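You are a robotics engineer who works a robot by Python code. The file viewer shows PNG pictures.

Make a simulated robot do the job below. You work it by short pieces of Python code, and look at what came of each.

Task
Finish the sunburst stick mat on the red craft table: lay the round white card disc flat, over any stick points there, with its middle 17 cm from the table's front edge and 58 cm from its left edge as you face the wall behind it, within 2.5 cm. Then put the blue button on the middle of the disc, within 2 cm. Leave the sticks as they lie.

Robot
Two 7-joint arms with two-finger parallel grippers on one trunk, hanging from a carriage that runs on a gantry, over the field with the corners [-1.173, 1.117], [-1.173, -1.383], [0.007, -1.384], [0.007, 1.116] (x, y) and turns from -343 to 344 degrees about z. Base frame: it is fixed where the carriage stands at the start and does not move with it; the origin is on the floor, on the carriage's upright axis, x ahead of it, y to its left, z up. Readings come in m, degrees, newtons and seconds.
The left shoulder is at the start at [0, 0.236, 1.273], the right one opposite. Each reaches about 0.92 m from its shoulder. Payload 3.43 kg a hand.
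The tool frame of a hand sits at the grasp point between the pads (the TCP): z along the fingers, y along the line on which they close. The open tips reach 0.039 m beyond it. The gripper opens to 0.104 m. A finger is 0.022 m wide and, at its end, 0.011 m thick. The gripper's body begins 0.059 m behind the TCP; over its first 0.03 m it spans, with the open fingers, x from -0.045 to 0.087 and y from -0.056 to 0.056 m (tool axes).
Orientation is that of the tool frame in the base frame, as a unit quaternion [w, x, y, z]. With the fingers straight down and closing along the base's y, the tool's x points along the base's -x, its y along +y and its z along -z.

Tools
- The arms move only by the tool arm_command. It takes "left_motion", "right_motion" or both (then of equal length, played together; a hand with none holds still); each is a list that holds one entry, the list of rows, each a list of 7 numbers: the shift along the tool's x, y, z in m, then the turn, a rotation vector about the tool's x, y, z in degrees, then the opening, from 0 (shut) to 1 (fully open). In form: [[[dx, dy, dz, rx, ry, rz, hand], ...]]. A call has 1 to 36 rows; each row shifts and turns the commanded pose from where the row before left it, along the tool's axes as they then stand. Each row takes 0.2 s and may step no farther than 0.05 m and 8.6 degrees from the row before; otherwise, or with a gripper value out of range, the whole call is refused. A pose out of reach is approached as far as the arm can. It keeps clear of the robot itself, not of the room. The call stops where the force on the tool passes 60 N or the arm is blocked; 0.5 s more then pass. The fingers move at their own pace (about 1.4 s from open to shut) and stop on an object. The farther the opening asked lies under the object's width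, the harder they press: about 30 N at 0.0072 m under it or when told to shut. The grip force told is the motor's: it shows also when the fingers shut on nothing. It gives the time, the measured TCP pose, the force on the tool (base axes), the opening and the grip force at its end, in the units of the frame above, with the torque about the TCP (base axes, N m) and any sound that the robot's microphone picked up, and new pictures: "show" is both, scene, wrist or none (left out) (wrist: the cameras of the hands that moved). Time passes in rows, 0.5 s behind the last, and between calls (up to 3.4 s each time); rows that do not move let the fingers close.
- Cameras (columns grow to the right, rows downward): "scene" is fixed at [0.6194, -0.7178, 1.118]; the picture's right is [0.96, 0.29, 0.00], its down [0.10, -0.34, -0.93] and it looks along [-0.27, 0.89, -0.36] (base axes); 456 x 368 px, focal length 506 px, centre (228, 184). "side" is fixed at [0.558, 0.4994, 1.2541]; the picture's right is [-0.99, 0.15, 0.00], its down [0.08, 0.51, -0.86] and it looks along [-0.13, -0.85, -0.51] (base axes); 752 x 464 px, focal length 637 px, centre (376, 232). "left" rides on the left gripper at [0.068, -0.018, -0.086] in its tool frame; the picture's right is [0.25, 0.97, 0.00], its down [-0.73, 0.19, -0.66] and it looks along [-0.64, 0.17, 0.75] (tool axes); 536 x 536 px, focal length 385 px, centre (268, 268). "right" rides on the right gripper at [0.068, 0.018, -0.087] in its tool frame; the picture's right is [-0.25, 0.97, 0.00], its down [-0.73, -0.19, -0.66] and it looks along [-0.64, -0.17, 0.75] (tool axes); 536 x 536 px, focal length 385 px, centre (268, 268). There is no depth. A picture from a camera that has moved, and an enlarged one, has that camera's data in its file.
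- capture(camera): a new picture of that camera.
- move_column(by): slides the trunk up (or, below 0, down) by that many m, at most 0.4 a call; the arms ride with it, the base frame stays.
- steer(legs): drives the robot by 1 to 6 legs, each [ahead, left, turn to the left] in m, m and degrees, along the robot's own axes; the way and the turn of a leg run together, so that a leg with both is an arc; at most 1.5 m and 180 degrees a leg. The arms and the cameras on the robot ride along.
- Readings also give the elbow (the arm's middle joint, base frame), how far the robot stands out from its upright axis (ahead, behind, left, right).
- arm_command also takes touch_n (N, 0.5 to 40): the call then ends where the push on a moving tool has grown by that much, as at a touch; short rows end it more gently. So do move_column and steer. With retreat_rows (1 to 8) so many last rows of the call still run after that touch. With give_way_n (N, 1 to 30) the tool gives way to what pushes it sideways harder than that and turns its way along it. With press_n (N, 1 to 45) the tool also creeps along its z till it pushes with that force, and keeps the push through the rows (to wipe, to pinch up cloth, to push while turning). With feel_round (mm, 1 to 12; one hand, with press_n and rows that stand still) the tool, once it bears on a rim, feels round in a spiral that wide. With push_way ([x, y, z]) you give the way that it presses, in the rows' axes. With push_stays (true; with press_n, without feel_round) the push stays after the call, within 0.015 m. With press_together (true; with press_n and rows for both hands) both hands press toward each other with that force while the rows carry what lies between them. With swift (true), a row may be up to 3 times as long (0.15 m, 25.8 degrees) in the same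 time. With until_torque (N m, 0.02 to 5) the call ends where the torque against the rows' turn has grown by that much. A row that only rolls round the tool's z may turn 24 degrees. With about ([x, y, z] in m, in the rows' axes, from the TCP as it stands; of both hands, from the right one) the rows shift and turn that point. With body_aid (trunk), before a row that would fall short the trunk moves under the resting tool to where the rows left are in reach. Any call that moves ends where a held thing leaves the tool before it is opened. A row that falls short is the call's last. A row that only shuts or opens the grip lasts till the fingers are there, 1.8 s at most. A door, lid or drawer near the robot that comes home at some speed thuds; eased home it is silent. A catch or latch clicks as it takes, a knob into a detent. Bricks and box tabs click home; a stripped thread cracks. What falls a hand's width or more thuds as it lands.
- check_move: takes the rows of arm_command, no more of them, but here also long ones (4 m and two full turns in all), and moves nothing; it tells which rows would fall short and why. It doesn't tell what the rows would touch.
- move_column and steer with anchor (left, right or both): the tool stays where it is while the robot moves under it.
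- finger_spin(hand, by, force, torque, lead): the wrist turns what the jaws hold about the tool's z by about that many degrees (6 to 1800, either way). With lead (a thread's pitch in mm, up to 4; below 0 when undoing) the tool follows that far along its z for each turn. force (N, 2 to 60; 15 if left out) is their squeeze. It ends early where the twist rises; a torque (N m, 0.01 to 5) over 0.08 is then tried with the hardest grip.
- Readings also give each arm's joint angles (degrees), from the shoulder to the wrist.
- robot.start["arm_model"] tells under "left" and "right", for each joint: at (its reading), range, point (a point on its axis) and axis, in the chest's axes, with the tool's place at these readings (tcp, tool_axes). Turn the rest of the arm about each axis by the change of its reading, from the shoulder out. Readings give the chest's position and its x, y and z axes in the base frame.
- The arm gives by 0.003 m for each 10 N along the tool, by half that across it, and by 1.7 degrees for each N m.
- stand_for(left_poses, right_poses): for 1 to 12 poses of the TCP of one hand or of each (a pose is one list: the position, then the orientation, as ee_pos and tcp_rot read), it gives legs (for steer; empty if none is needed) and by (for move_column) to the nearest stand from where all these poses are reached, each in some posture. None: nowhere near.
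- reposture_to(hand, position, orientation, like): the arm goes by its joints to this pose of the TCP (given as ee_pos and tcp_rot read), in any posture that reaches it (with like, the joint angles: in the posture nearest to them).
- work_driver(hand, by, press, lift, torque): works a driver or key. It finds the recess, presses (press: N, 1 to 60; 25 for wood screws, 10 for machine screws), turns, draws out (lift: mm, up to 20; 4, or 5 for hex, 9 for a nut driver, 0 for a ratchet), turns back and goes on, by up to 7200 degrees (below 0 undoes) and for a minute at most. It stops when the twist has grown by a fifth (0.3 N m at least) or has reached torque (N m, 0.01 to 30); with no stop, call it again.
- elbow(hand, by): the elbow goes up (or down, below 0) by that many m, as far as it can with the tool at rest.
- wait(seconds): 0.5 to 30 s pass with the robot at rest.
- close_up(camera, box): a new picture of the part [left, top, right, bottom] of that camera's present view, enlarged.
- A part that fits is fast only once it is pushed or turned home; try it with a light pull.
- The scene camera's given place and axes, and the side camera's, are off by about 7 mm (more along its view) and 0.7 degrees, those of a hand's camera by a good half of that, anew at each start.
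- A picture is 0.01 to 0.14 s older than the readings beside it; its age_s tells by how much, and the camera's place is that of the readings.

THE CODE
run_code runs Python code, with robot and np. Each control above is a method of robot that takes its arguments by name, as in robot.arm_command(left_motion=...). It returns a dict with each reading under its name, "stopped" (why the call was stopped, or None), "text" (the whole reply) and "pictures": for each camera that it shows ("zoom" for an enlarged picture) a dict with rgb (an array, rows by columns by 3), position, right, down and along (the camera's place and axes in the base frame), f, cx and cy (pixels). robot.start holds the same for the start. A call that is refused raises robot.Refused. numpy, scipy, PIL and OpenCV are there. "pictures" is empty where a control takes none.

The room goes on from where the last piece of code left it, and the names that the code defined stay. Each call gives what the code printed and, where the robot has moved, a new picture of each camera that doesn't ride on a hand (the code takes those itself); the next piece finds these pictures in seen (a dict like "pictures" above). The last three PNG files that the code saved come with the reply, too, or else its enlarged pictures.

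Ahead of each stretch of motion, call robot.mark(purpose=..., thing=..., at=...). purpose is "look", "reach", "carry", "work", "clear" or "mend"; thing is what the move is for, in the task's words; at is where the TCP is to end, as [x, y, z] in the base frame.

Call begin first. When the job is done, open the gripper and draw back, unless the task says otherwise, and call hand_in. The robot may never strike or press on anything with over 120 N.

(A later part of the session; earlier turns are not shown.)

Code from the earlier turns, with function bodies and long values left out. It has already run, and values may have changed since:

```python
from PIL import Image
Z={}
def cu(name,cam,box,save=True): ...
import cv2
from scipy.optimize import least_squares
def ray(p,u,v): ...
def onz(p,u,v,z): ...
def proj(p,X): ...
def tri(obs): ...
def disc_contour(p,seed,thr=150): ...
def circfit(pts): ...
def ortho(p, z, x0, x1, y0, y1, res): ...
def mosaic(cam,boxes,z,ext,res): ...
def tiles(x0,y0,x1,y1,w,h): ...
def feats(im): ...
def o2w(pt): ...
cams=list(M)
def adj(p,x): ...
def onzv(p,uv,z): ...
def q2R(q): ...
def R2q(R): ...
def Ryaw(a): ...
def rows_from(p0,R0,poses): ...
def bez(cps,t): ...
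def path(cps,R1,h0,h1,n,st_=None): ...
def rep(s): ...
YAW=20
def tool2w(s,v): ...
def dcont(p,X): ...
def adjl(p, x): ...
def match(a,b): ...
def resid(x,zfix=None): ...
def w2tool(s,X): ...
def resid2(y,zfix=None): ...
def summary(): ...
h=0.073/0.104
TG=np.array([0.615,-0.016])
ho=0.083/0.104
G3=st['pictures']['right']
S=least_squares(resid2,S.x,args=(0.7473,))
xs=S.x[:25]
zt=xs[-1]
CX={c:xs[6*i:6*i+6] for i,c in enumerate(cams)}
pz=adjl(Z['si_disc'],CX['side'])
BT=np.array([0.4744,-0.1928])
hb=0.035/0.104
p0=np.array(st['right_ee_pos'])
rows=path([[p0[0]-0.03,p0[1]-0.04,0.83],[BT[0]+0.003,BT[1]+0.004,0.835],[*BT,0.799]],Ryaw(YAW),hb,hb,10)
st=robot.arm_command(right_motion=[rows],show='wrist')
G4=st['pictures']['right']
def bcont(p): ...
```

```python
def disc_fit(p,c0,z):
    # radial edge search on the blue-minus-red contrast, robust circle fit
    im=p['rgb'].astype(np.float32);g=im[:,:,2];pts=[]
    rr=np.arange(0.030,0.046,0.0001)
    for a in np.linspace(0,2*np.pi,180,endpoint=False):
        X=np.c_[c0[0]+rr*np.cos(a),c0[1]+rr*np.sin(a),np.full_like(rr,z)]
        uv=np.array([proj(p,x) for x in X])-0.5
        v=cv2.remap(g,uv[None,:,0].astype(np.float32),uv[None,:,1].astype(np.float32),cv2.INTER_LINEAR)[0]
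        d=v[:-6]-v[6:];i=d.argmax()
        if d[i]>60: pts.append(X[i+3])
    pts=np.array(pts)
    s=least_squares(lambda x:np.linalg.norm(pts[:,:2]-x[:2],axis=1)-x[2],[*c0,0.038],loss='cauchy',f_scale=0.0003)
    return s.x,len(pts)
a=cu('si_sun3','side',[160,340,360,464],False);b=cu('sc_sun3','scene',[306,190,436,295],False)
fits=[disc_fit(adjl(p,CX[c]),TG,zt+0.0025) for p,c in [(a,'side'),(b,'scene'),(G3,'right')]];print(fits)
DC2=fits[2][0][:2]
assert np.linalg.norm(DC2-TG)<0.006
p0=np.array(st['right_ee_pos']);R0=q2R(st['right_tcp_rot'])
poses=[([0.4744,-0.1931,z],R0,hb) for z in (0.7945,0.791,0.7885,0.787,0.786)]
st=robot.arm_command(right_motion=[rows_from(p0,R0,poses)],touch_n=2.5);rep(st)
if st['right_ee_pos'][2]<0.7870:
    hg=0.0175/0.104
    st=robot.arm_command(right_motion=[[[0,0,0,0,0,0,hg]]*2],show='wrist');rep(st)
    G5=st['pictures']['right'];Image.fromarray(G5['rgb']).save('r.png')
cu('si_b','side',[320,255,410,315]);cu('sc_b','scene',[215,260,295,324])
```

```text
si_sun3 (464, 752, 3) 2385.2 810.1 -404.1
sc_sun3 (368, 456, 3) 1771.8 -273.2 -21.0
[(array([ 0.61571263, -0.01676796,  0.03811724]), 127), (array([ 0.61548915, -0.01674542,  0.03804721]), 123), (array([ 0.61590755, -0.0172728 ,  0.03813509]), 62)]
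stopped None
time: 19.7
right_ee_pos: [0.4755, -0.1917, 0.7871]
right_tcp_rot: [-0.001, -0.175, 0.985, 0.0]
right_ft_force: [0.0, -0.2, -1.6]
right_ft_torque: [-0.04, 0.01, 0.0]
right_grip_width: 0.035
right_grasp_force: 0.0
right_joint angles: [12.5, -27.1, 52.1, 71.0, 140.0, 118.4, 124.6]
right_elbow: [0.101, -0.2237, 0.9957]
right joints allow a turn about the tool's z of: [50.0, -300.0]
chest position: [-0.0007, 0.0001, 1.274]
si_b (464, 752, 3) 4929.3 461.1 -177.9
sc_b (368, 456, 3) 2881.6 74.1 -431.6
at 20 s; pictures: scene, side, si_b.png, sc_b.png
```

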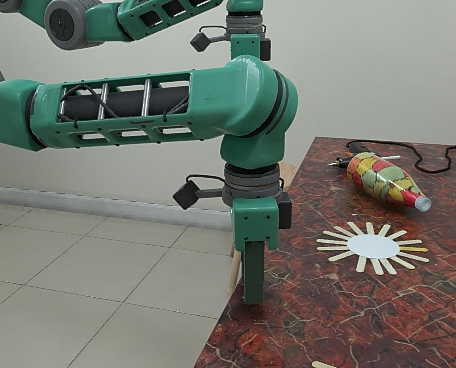

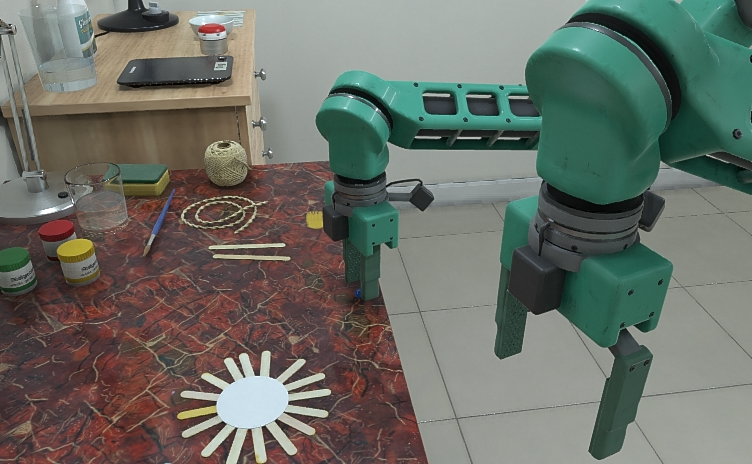

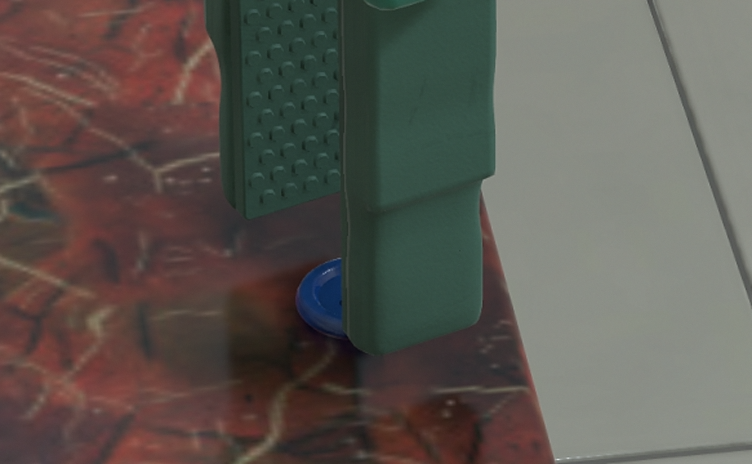

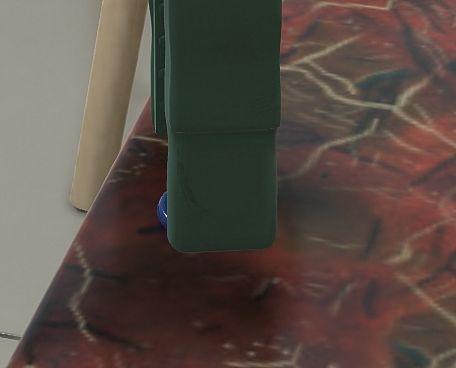

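```python
hg=0.0175/0.104
R0=q2R(st['right_tcp_rot'])
d=R0.inv().apply([-0.0008,-0.001,-0.0006])
st=robot.arm_command(right_motion=[[[*map(float,d),0,0,0,hg],[0,0,0,0,0,0,hg],[0,0,0,0,0,0,hg]]],show='wrist');rep(st)
G5=st['pictures']['right'];Image.fromarray(G5['rgb']).save('r.png');st_g=st
cu('si_b','side',[320,255,410,315]);cu('r_b','right',[220,120,360,260])
```

```text
stopped None
time: 20.5
right_ee_pos: [0.4747, -0.1928, 0.7851]
right_tcp_rot: [-0.001, -0.175, 0.985, 0.0]
right_ft_force: [-0.1, 0.2, -0.4]
right_mean force: [0.03, -0.46, -0.43]
right_ft_torque: [-0.03, -0.01, 0.02]
right_grip_width: 0.0178
right_grasp_force: 0.0
right_joint angles: [12.5, -27.2, 52.0, 71.2, 140.1, 118.2, 124.7]
right_elbow: [0.1001, -0.2252, 1.0008]
right joints allow a turn about the tool's z of: [50.0, -300.0]
chest position: [-0.0006, 0.0001, 1.274]
si_b (464, 752, 3) 4929.3 461.1 -177.9
r_b (536, 536, 3) 1474.3 183.8 566.6
at 21 s; pictures: scene, side, r.png, si_b.png, r_b.png
```

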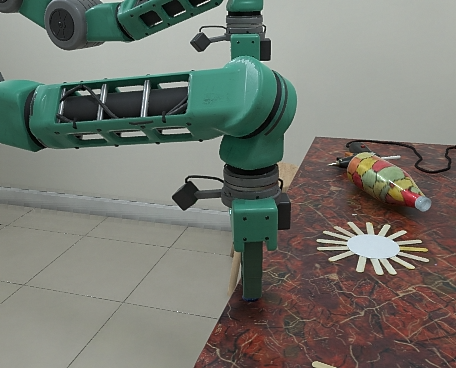

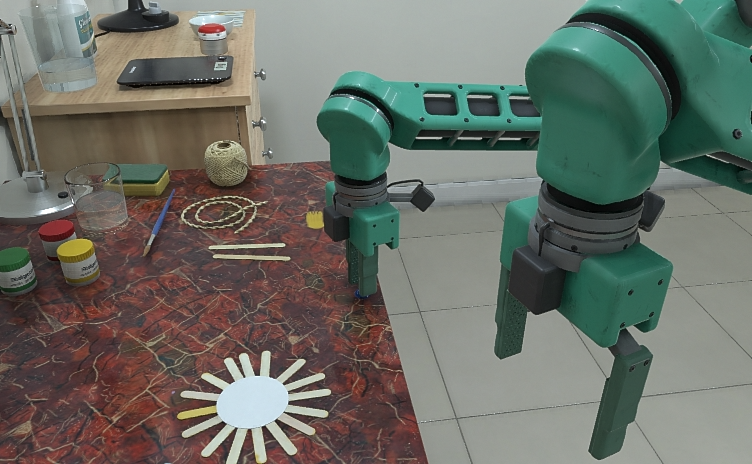

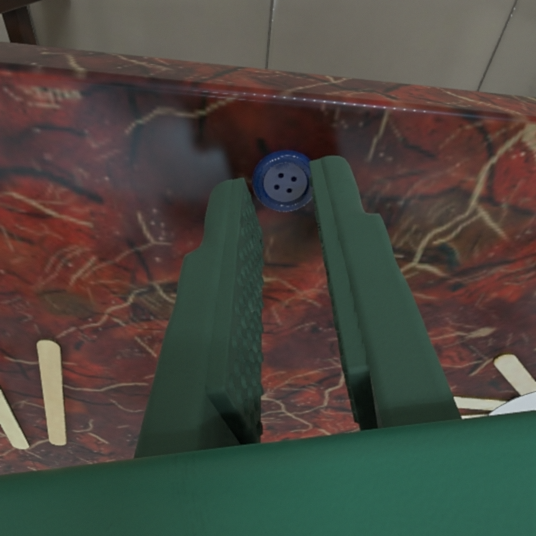

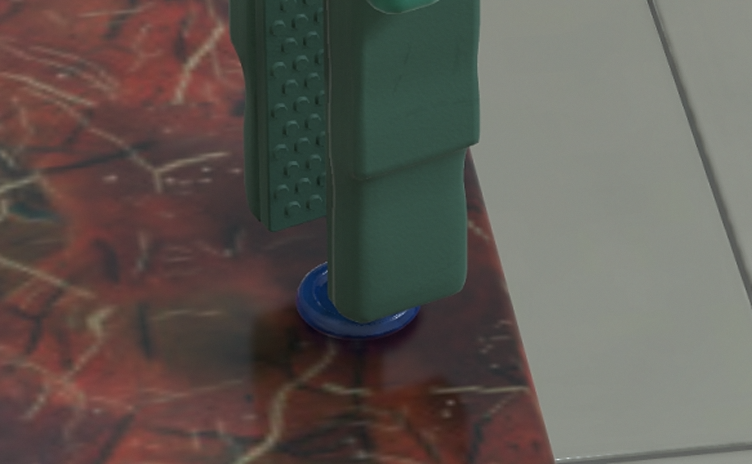

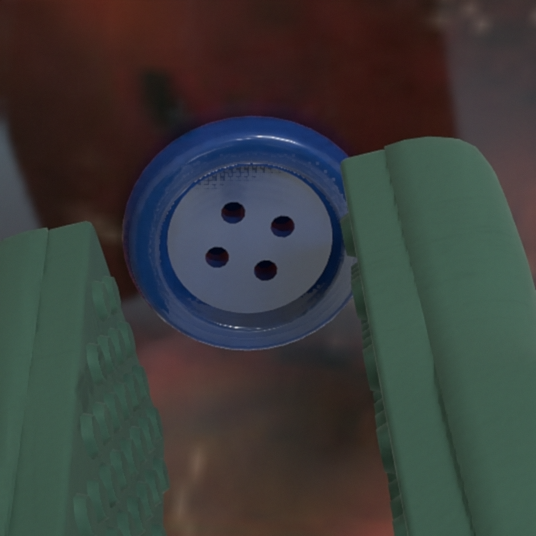

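```python
def onplane(s,p,uv,ax,val):
    o,d=ray(adjl(p,CX['right']),*uv);o=w2tool(s,o);d=q2R(s['right_tcp_rot']).inv().apply(d)
    return o+d*(val-o[ax])/d[ax]
for w,a,b in [(0.104,(125,185),(447,104)),(0.0878,(144.8,183.3),(422.3,114)),(0.0757,(163,182),(402,123)),(0.035,(218,179),(338,149)),(0.0178,(244,177.5),(309,161.5))]:
    print(w,np.round(onplane(st,G5,a,0,0.0109),4),np.round(onplane(st,G5,b,0,0.0109),4))
X,e=tri([(adjl(Z['r_b'],CX['right']),160,425),(adjl(Z['si_b'],CX['side']),273,233)]);print(X,w2tool(st,X),e)
X,e=tri([(adjl(Z['r_b'],CX['right']),250,241),(adjl(Z['si_disc'],CX['side']),559,154),(adjl(Z['sc_disc'],CX['scene']),87.5,188)]);print('button',X,w2tool(st,X),e)
cu('sc_b','scene',[215,260,295,324]);cu('si_g','side',[310,195,420,310])
```

```text
0.104 [ 0.0109 -0.0523  0.0421] [0.0109 0.0539 0.0433]
0.0878 [ 0.0109 -0.0443  0.0396] [0.0109 0.0459 0.0406]
0.0757 [ 0.0109 -0.0371  0.0373] [0.0109 0.0393 0.0379]
0.035 [ 0.0109 -0.0174  0.0302] [0.0109 0.0194 0.031 ]
0.0178 [ 0.0109 -0.0089  0.0272] [0.0109 0.0106 0.0276]
[ 0.48712346 -0.19873769  0.75930476] [-0.00966864 -0.00986268  0.02577281] [np.float64(0.0016), np.float64(0.0016)]
button [ 0.47385414 -0.192082    0.74977836] [0.00047725 0.00095307 0.03532298] [np.float64(0.0013), np.float64(0.0011), np.float64(0.0003)]
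sc_b (368, 456, 3) 2881.6 74.1 -431.6
si_g (464, 752, 3) 2571.8 420.4 149.3
at 21 s; pictures: sc_b.png, si_g.png
```

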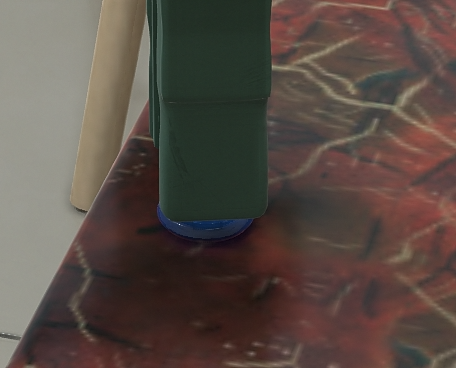

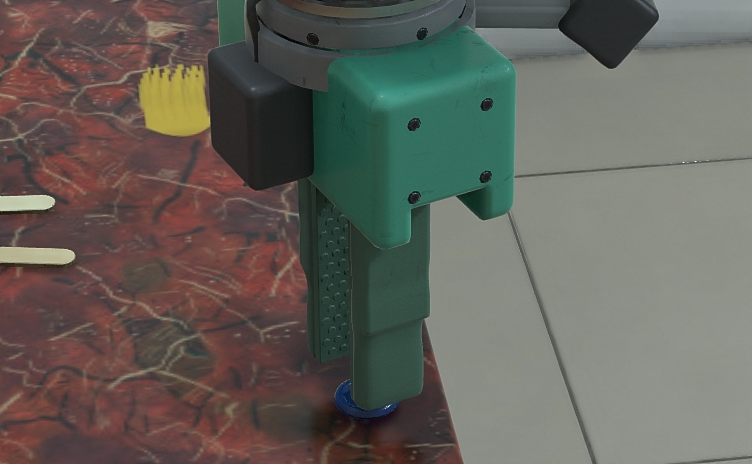

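```python
def Ltip(w): return 0.039-0.182*(0.104-w)
robot.mark(purpose='mend',thing='blue button',at=[*BT,0.775])
hb=0.028/0.104
rows=[[0,0,0,0,0,0,hb]]+[[0,0,d,0,0,0,hb] for d in (0.003,0.003,0.002,0.001,0.001,0.001,0.001,0.001)]
st=robot.arm_command(right_motion=[rows],touch_n=2.5,show='wrist');rep(st)
cu('si_b','side',[320,255,410,315]);cu('r_b','right',[220,120,360,260]);cu('sc_b','scene',[215,260,295,324])
```

```text
stopped stopped in row 9 (right hand): the force on the tool changed by as much as was asked; the commanded pose now lies on the row's line, as far along as the tool got
time: 23.6
right_ee_pos: [0.4751, -0.1924, 0.7753]
right_tcp_rot: [-0.001, -0.175, 0.985, 0.0]
right_ft_force: [-0.5, -0.3, 0.9]
right_ft_torque: [0.0, 0.02, 0.0]
right_grip_width: 0.0277
right_grasp_force: 0.1
right_joint angles: [12.7, -26.6, 50.6, 70.6, 141.1, 116.4, 125.6]
right_elbow: [0.0989, -0.2241, 0.9953]
right joints allow a turn about the tool's z of: [50.0, -300.0]
chest position: [-0.0006, 0.0001, 1.2739]
stopped in row 9 (right hand): the force on the tool changed by as much as was asked; the commanded pose now lies on the row's line, as far along as the tool got
si_b (464, 752, 3) 4929.3 461.1 -177.9
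r_b (536, 536, 3) 1474.3 183.8 566.6
sc_b (368, 456, 3) 2881.6 74.1 -431.6
at 24 s; pictures: scene, side, si_b.png, r_b.png, sc_b.png
```

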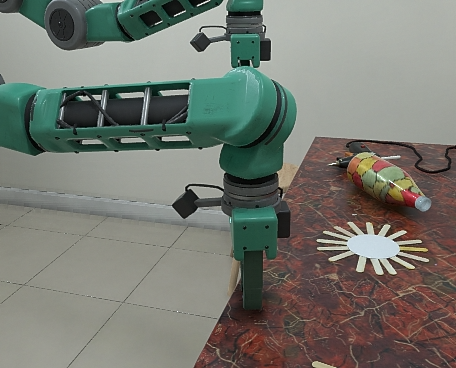

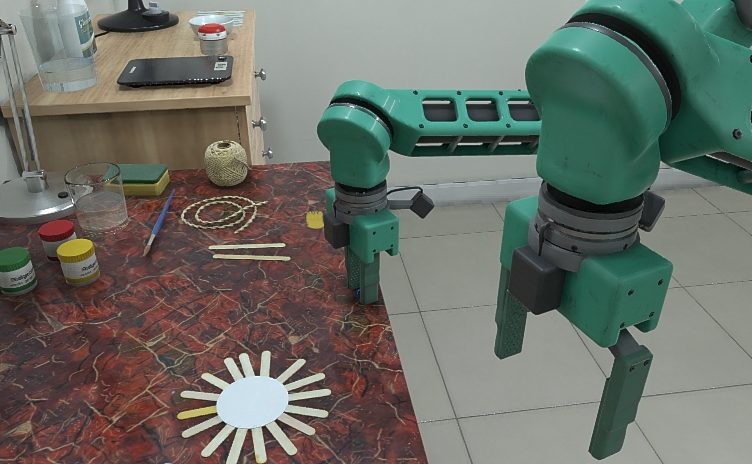

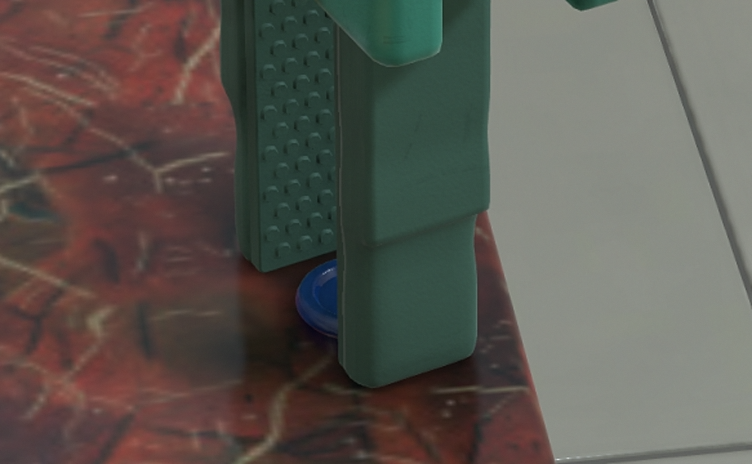

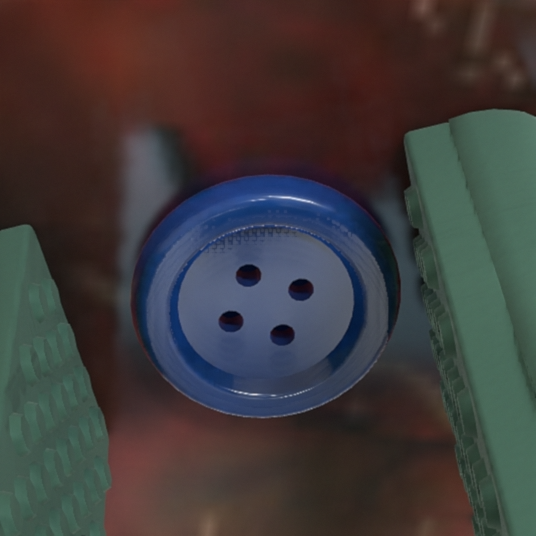

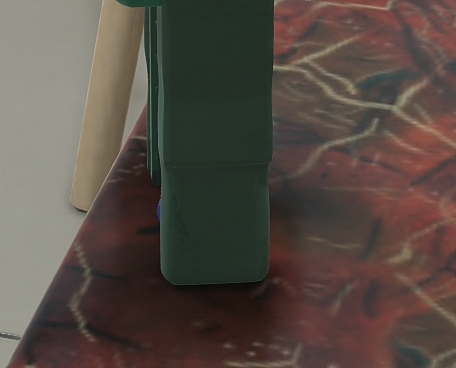

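```python
robot.mark(purpose='reach',thing='blue button',at=[*BT,0.7745])
hg=0.017/0.104
st=robot.arm_command(right_motion=[[[0,0,0.0004,0,0,0,hg],[0,0,0,0,0,0,hg],[0,0,0,0,0,0,hg]]],show='wrist');rep(st)
G5=st['pictures']['right'];st_g=st
cu('si_b','side',[320,255,410,315]);cu('r_b','right',[220,120,360,260]);cu('sc_b','scene',[215,260,295,324])
```

```text
stopped None
time: 25.1
right_ee_pos: [0.475, -0.1924, 0.7752]
right_tcp_rot: [-0.001, -0.175, 0.985, 0.0]
right_ft_force: [1.1, -0.7, 0.1]
right_mean force: [0.12, -0.2, 0.19]
right_ft_torque: [0.01, 0.0, 0.01]
right_grip_width: 0.0219
right_grasp_force: 14.5
right_joint angles: [12.7, -26.6, 50.6, 70.6, 141.1, 116.3, 125.6]
right_elbow: [0.0989, -0.2241, 0.9953]
right joints allow a turn about the tool's z of: [50.0, -300.0]
chest position: [-0.0006, 0.0001, 1.274]
si_b (464, 752, 3) 4929.3 461.1 -177.9
r_b (536, 536, 3) 1474.3 183.8 566.6
sc_b (368, 456, 3) 2881.6 74.1 -431.6
at 25 s; pictures: scene, side, si_b.png, r_b.png, sc_b.png
```

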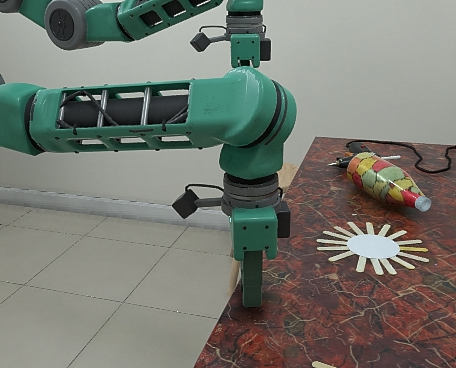

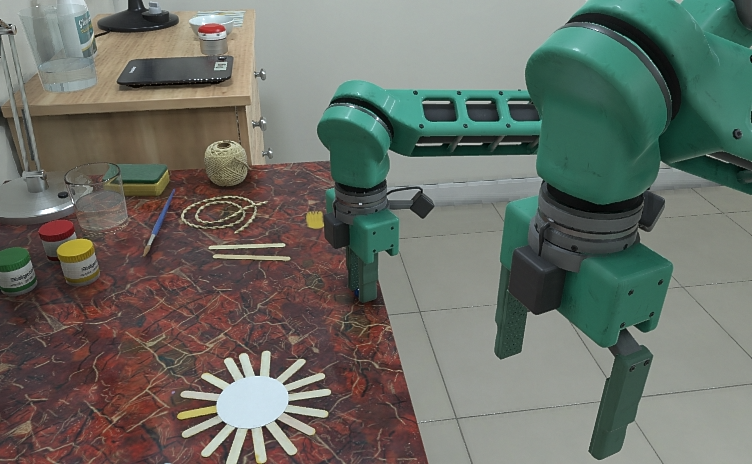

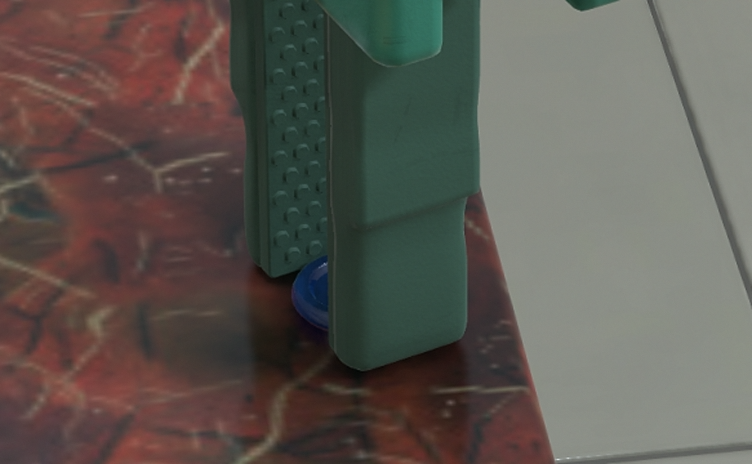

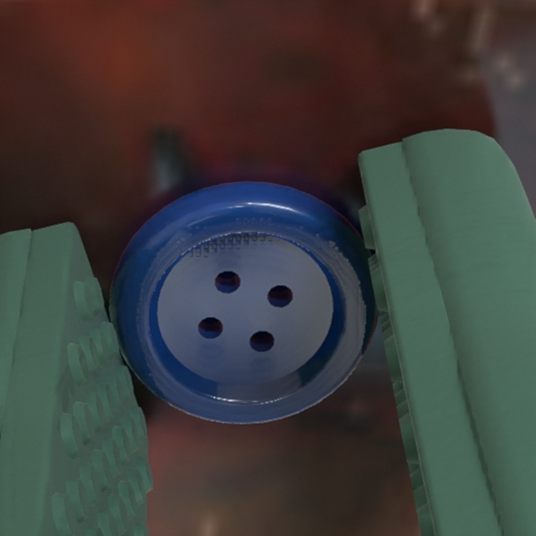

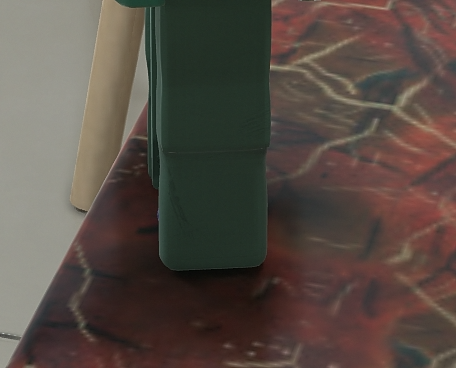

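```python
TB=np.array([0.6157,-0.0172])
robot.mark(purpose='carry',thing='blue button',at=[*TB,0.778])
p0=np.array(st['right_ee_pos'])
rows=path([[p0[0],p0[1],0.818],[TB[0]-0.005,TB[1]-0.008,0.815],[*TB,0.786]],Ryaw(YAW),hg,hg,13)
print(robot.check_move(right_motion=[rows+[[0,0,0.012,0,0,0,hg]]])['text'])
st=robot.arm_command(right_motion=[rows],show='wrist');rep(st)
G6=st['pictures']['right'];Image.fromarray(G6['rgb']).save('r.png')
cu('r_b','right',[220,120,360,260]);cu('si_sun2','side',[195,360,320,440])
print(disc_fit(adjl(G6,CX['right']),TG,zt+0.0025), circfit(onzv(adjl(G6,CX['right']),bcont(G6),zt+0.002+st['right_ee_pos'][2]-0.7752)))
```

```text
every row is in reach
stopped None
time: 28.2
right_ee_pos: [0.6143, -0.0183, 0.7871]
right_tcp_rot: [-0.002, -0.175, 0.985, 0.0]
right_ft_force: [-0.3, 0.0, 0.4]
right_ft_torque: [0.0, 0.03, 0.02]
right_grip_width: 0.0219
right_grasp_force: 14.7
right_joint angles: [-3.6, 21.5, 29.1, 37.8, 145.8, 107.3, 146.5]
right_elbow: [0.2656, -0.1505, 1.0466]
right joints allow a turn about the tool's z of: [20.0, -320.0]
chest position: [-0.0006, 0.0001, 1.274]
r_b (536, 536, 3) 1474.3 183.8 566.6
si_sun2 (464, 752, 3) 3697.0 1063.3 -742.4
(array([ 0.61465994, -0.01543064,  0.03797403]), 43) (array([ 0.61283163, -0.01856496]), np.float64(0.010002463625866199), np.float64(0.000909761248063773))
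at 28 s; pictures: scene, side, r.png, r_b.png, si_sun2.png
```

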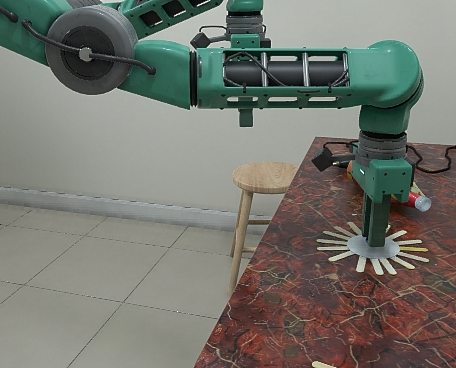

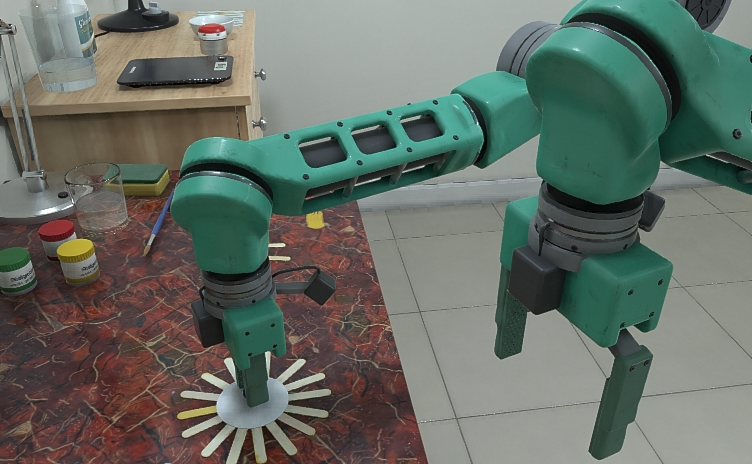

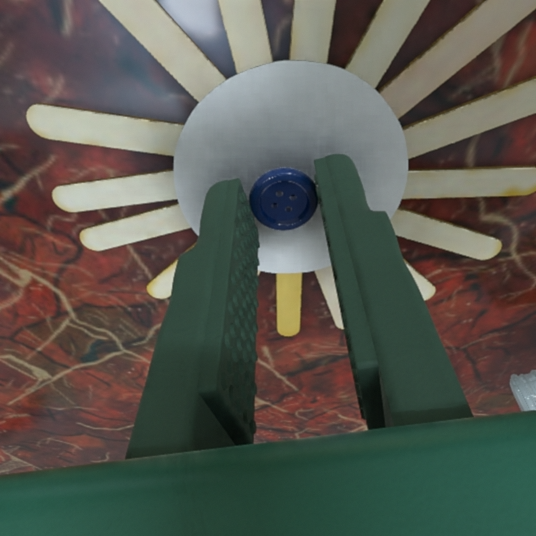

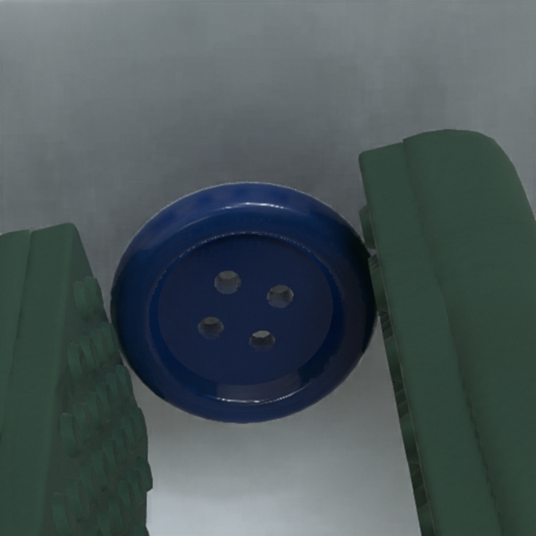

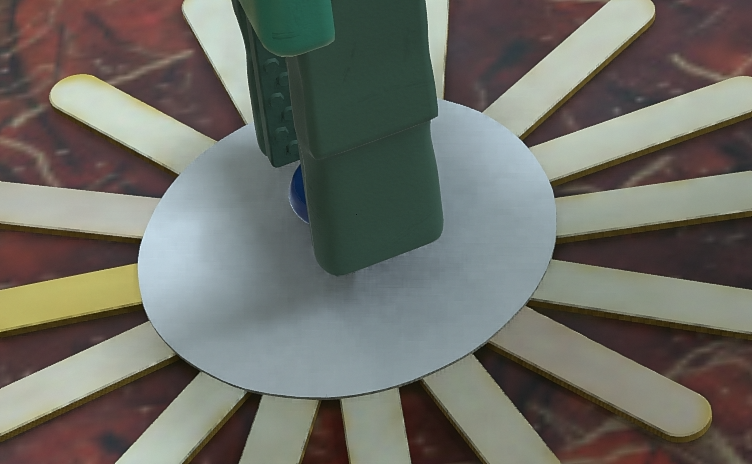

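```python
p0=np.array(st['right_ee_pos']);R0=q2R(st['right_tcp_rot'])
poses=[([0.6155,-0.0168,z],R0,hg) for z in (0.784,0.7812,0.7793,0.7783)]
st=robot.arm_command(right_motion=[rows_from(p0,R0,poses)],touch_n=2,show='wrist');rep(st)
Image.fromarray(st['pictures']['right']['rgb']).save('r.png')
cu('si_sun2','side',[195,360,320,440]);cu('sc_sun2','scene',[330,215,415,283])
```

```text
stopped None
time: 29.1
right_ee_pos: [0.6174, -0.0168, 0.7786]
right_tcp_rot: [-0.002, -0.175, 0.985, 0.0]
right_ft_force: [0.1, 0.2, -0.6]
right_ft_torque: [0.0, 0.01, 0.01]
right_grip_width: 0.0219
right_grasp_force: 14.1
right_joint angles: [-3.7, 23.1, 27.3, 36.6, 146.8, 105.3, 147.6]
right_elbow: [0.2687, -0.151, 1.0524]
right joints allow a turn about the tool's z of: [20.0, -320.0]
chest position: [-0.0006, 0.0001, 1.274]
si_sun2 (464, 752, 3) 3697.0 1063.3 -742.4
sc_sun2 (368, 456, 3) 2712.1 -547.2 -164.7
at 29 s; pictures: scene, side, r.png, si_sun2.png, sc_sun2.png
```

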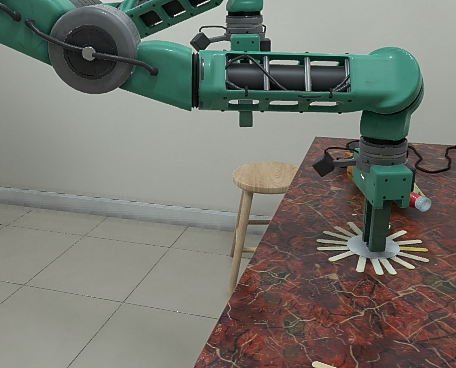

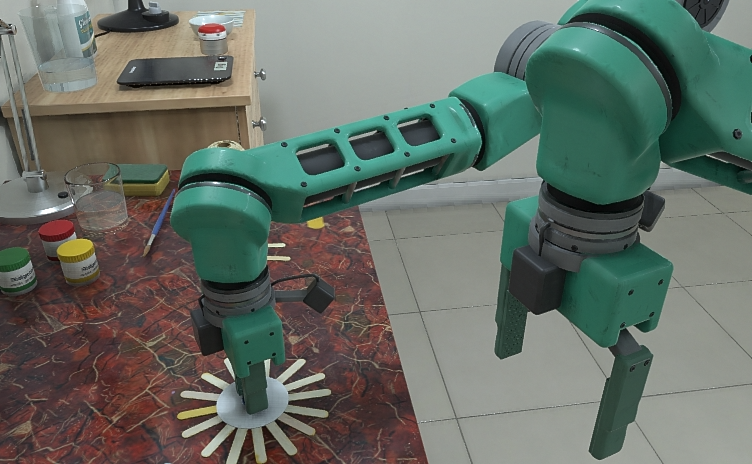

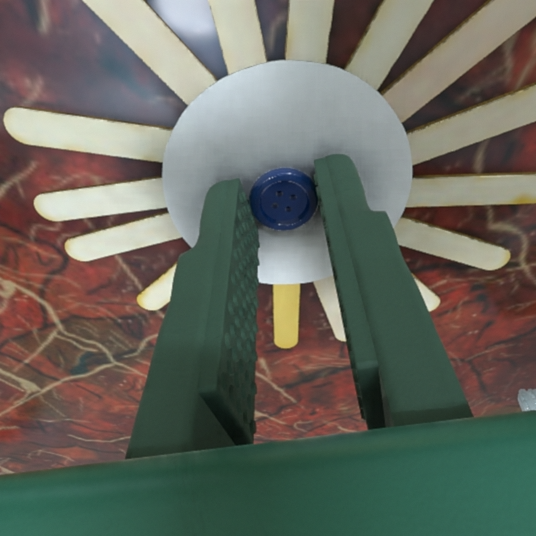

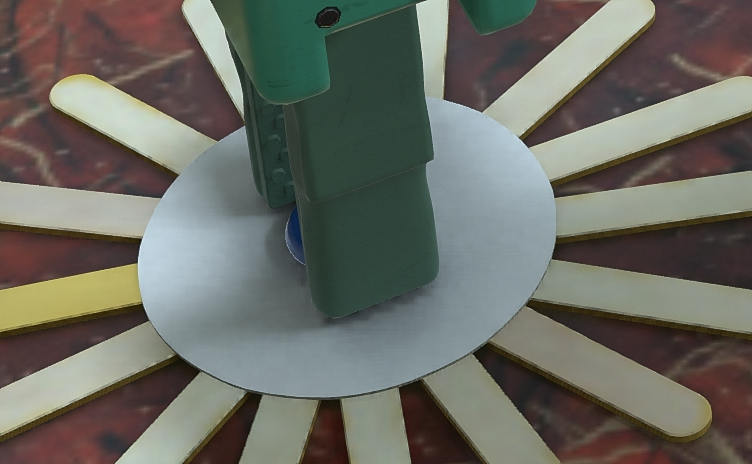

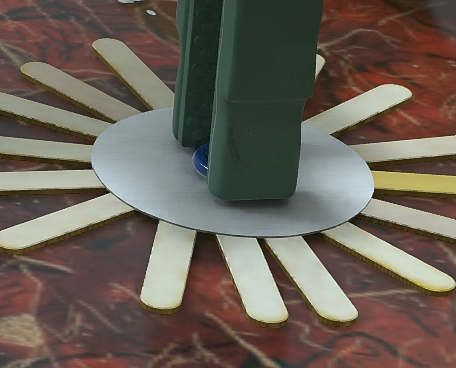

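```python
END=[0.52,-0.075,0.925]
robot.mark(purpose='clear',thing='blue button',at=END)
ho=0.027/0.104
p0=np.array(st['right_ee_pos'])
up=path([[p0[0],p0[1],0.84],[p0[0],p0[1],0.89],END],None,ho,ho,10)
for i,r in enumerate(up):
    r[6]=ho if i<3 else min(1.0,ho+(1-ho)*(i-2)/5)
rows=[[0,0,0,0,0,0,ho]]*2+up
print(robot.check_move(right_motion=[rows])['text'])
st=robot.arm_command(right_motion=[rows],show='wrist');rep(st)
G7=st['pictures']['right'];Image.fromarray(G7['rgb']).save('r.png')
a=cu('si_fin','side',[160,340,360,464]);b=cu('sc_fin','scene',[306,190,436,295])
for p,c in [(a,'side'),(b,'scene'),(G7,'right')]:
    q=adjl(p,CX[c]);d,n=disc_fit(q,TG,zt+0.0025);bt=circfit(onzv(q,bcont(p),zt+0.0042))
    print(c,d,n,bt,'front',d[0]-0.448,'left',0.5585-d[1],'button off',np.linalg.norm(bt[0]-d[:2]))
```

```text
every row is in reach
stopped None
time: 32.3
right_ee_pos: [0.5199, -0.0754, 0.922]
right_tcp_rot: [0.0, -0.172, 0.985, 0.003]
right_ft_force: [-0.9, 0.1, 0.4]
right_ft_torque: [-0.02, 0.0, -0.01]
right_grip_width: 0.1036
right_grasp_force: 0.0
right_joint angles: [-1.2, -13.8, 62.2, 61.9, 124.1, 142.8, 122.5]
right_elbow: [0.172, -0.191, 1.0379]
right joints allow a turn about the tool's z of: [60.0, -300.0]
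chest position: [-0.0, -0.0001, 1.277]
si_fin (464, 752, 3) 2385.2 810.1 -404.1
sc_fin (368, 456, 3) 1771.8 -273.2 -21.0
side [ 0.61574466 -0.01670867  0.03810137] 129 (array([ 0.61663221, -0.01858825]), np.float64(0.011023777658008032), np.float64(0.0003217387728302906)) front 0.1677446607537874 left 0.575208669268411 button off 0.0020785970542873964
scene [ 0.61550984 -0.01699038  0.03805013] 123 (array([ 0.61646307, -0.0184117 ]), np.float64(0.011790251139015002), np.float64(0.0007754776918149759)) front 0.16750983592927543 left 0.5754903840502973 button off 0.0017113723345462267
right [ 0.61605779 -0.01745551  0.03838549] 35 (array([0.89497769, 0.16752689]), np.float64(0.06797098967316353), np.float64(0.00990085835912076)) front 0.16805778815885936 left 0.575955510852865 button off 0.3346861203077109
at 32 s; pictures: scene, side, r.png, si_fin.png, sc_fin.png
```

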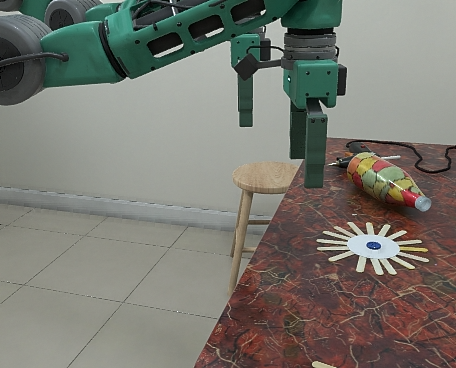

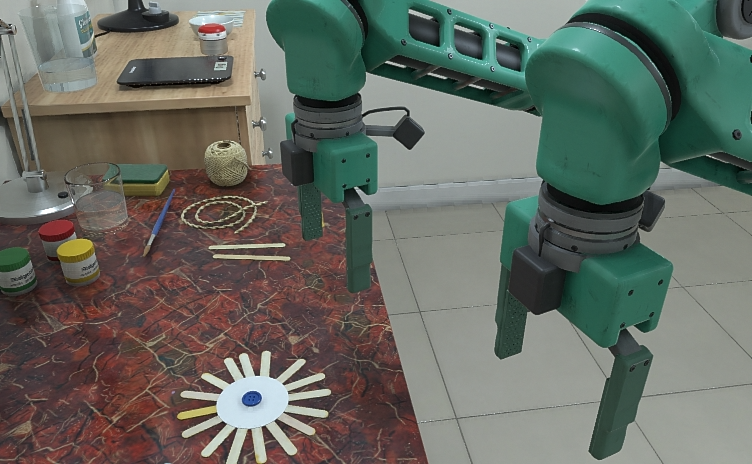

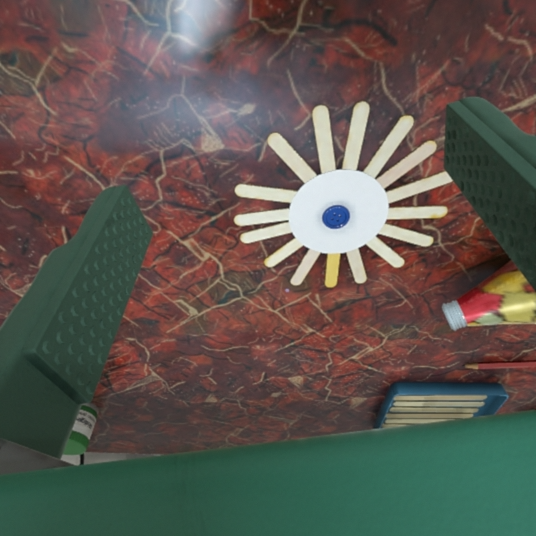

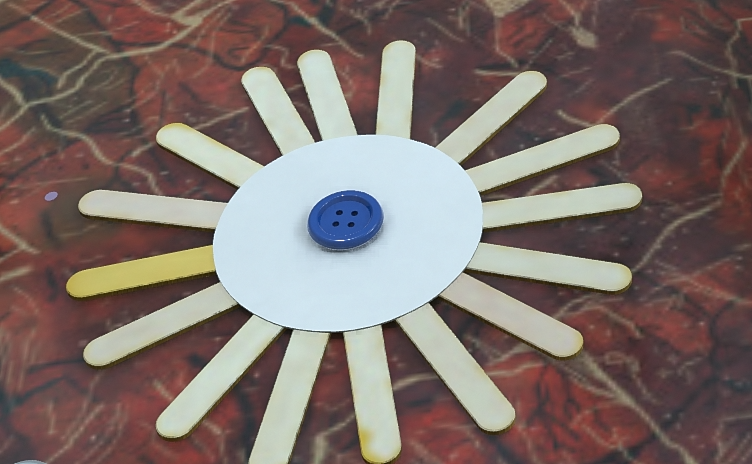

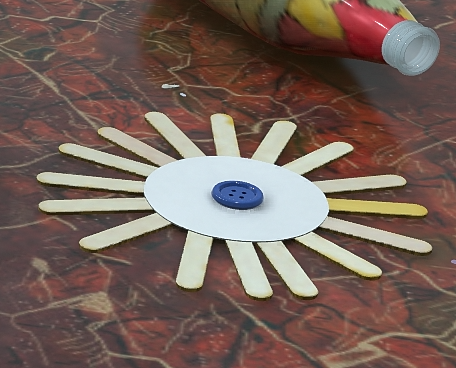

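Request:
hand_in()

```text
Handed in.
```

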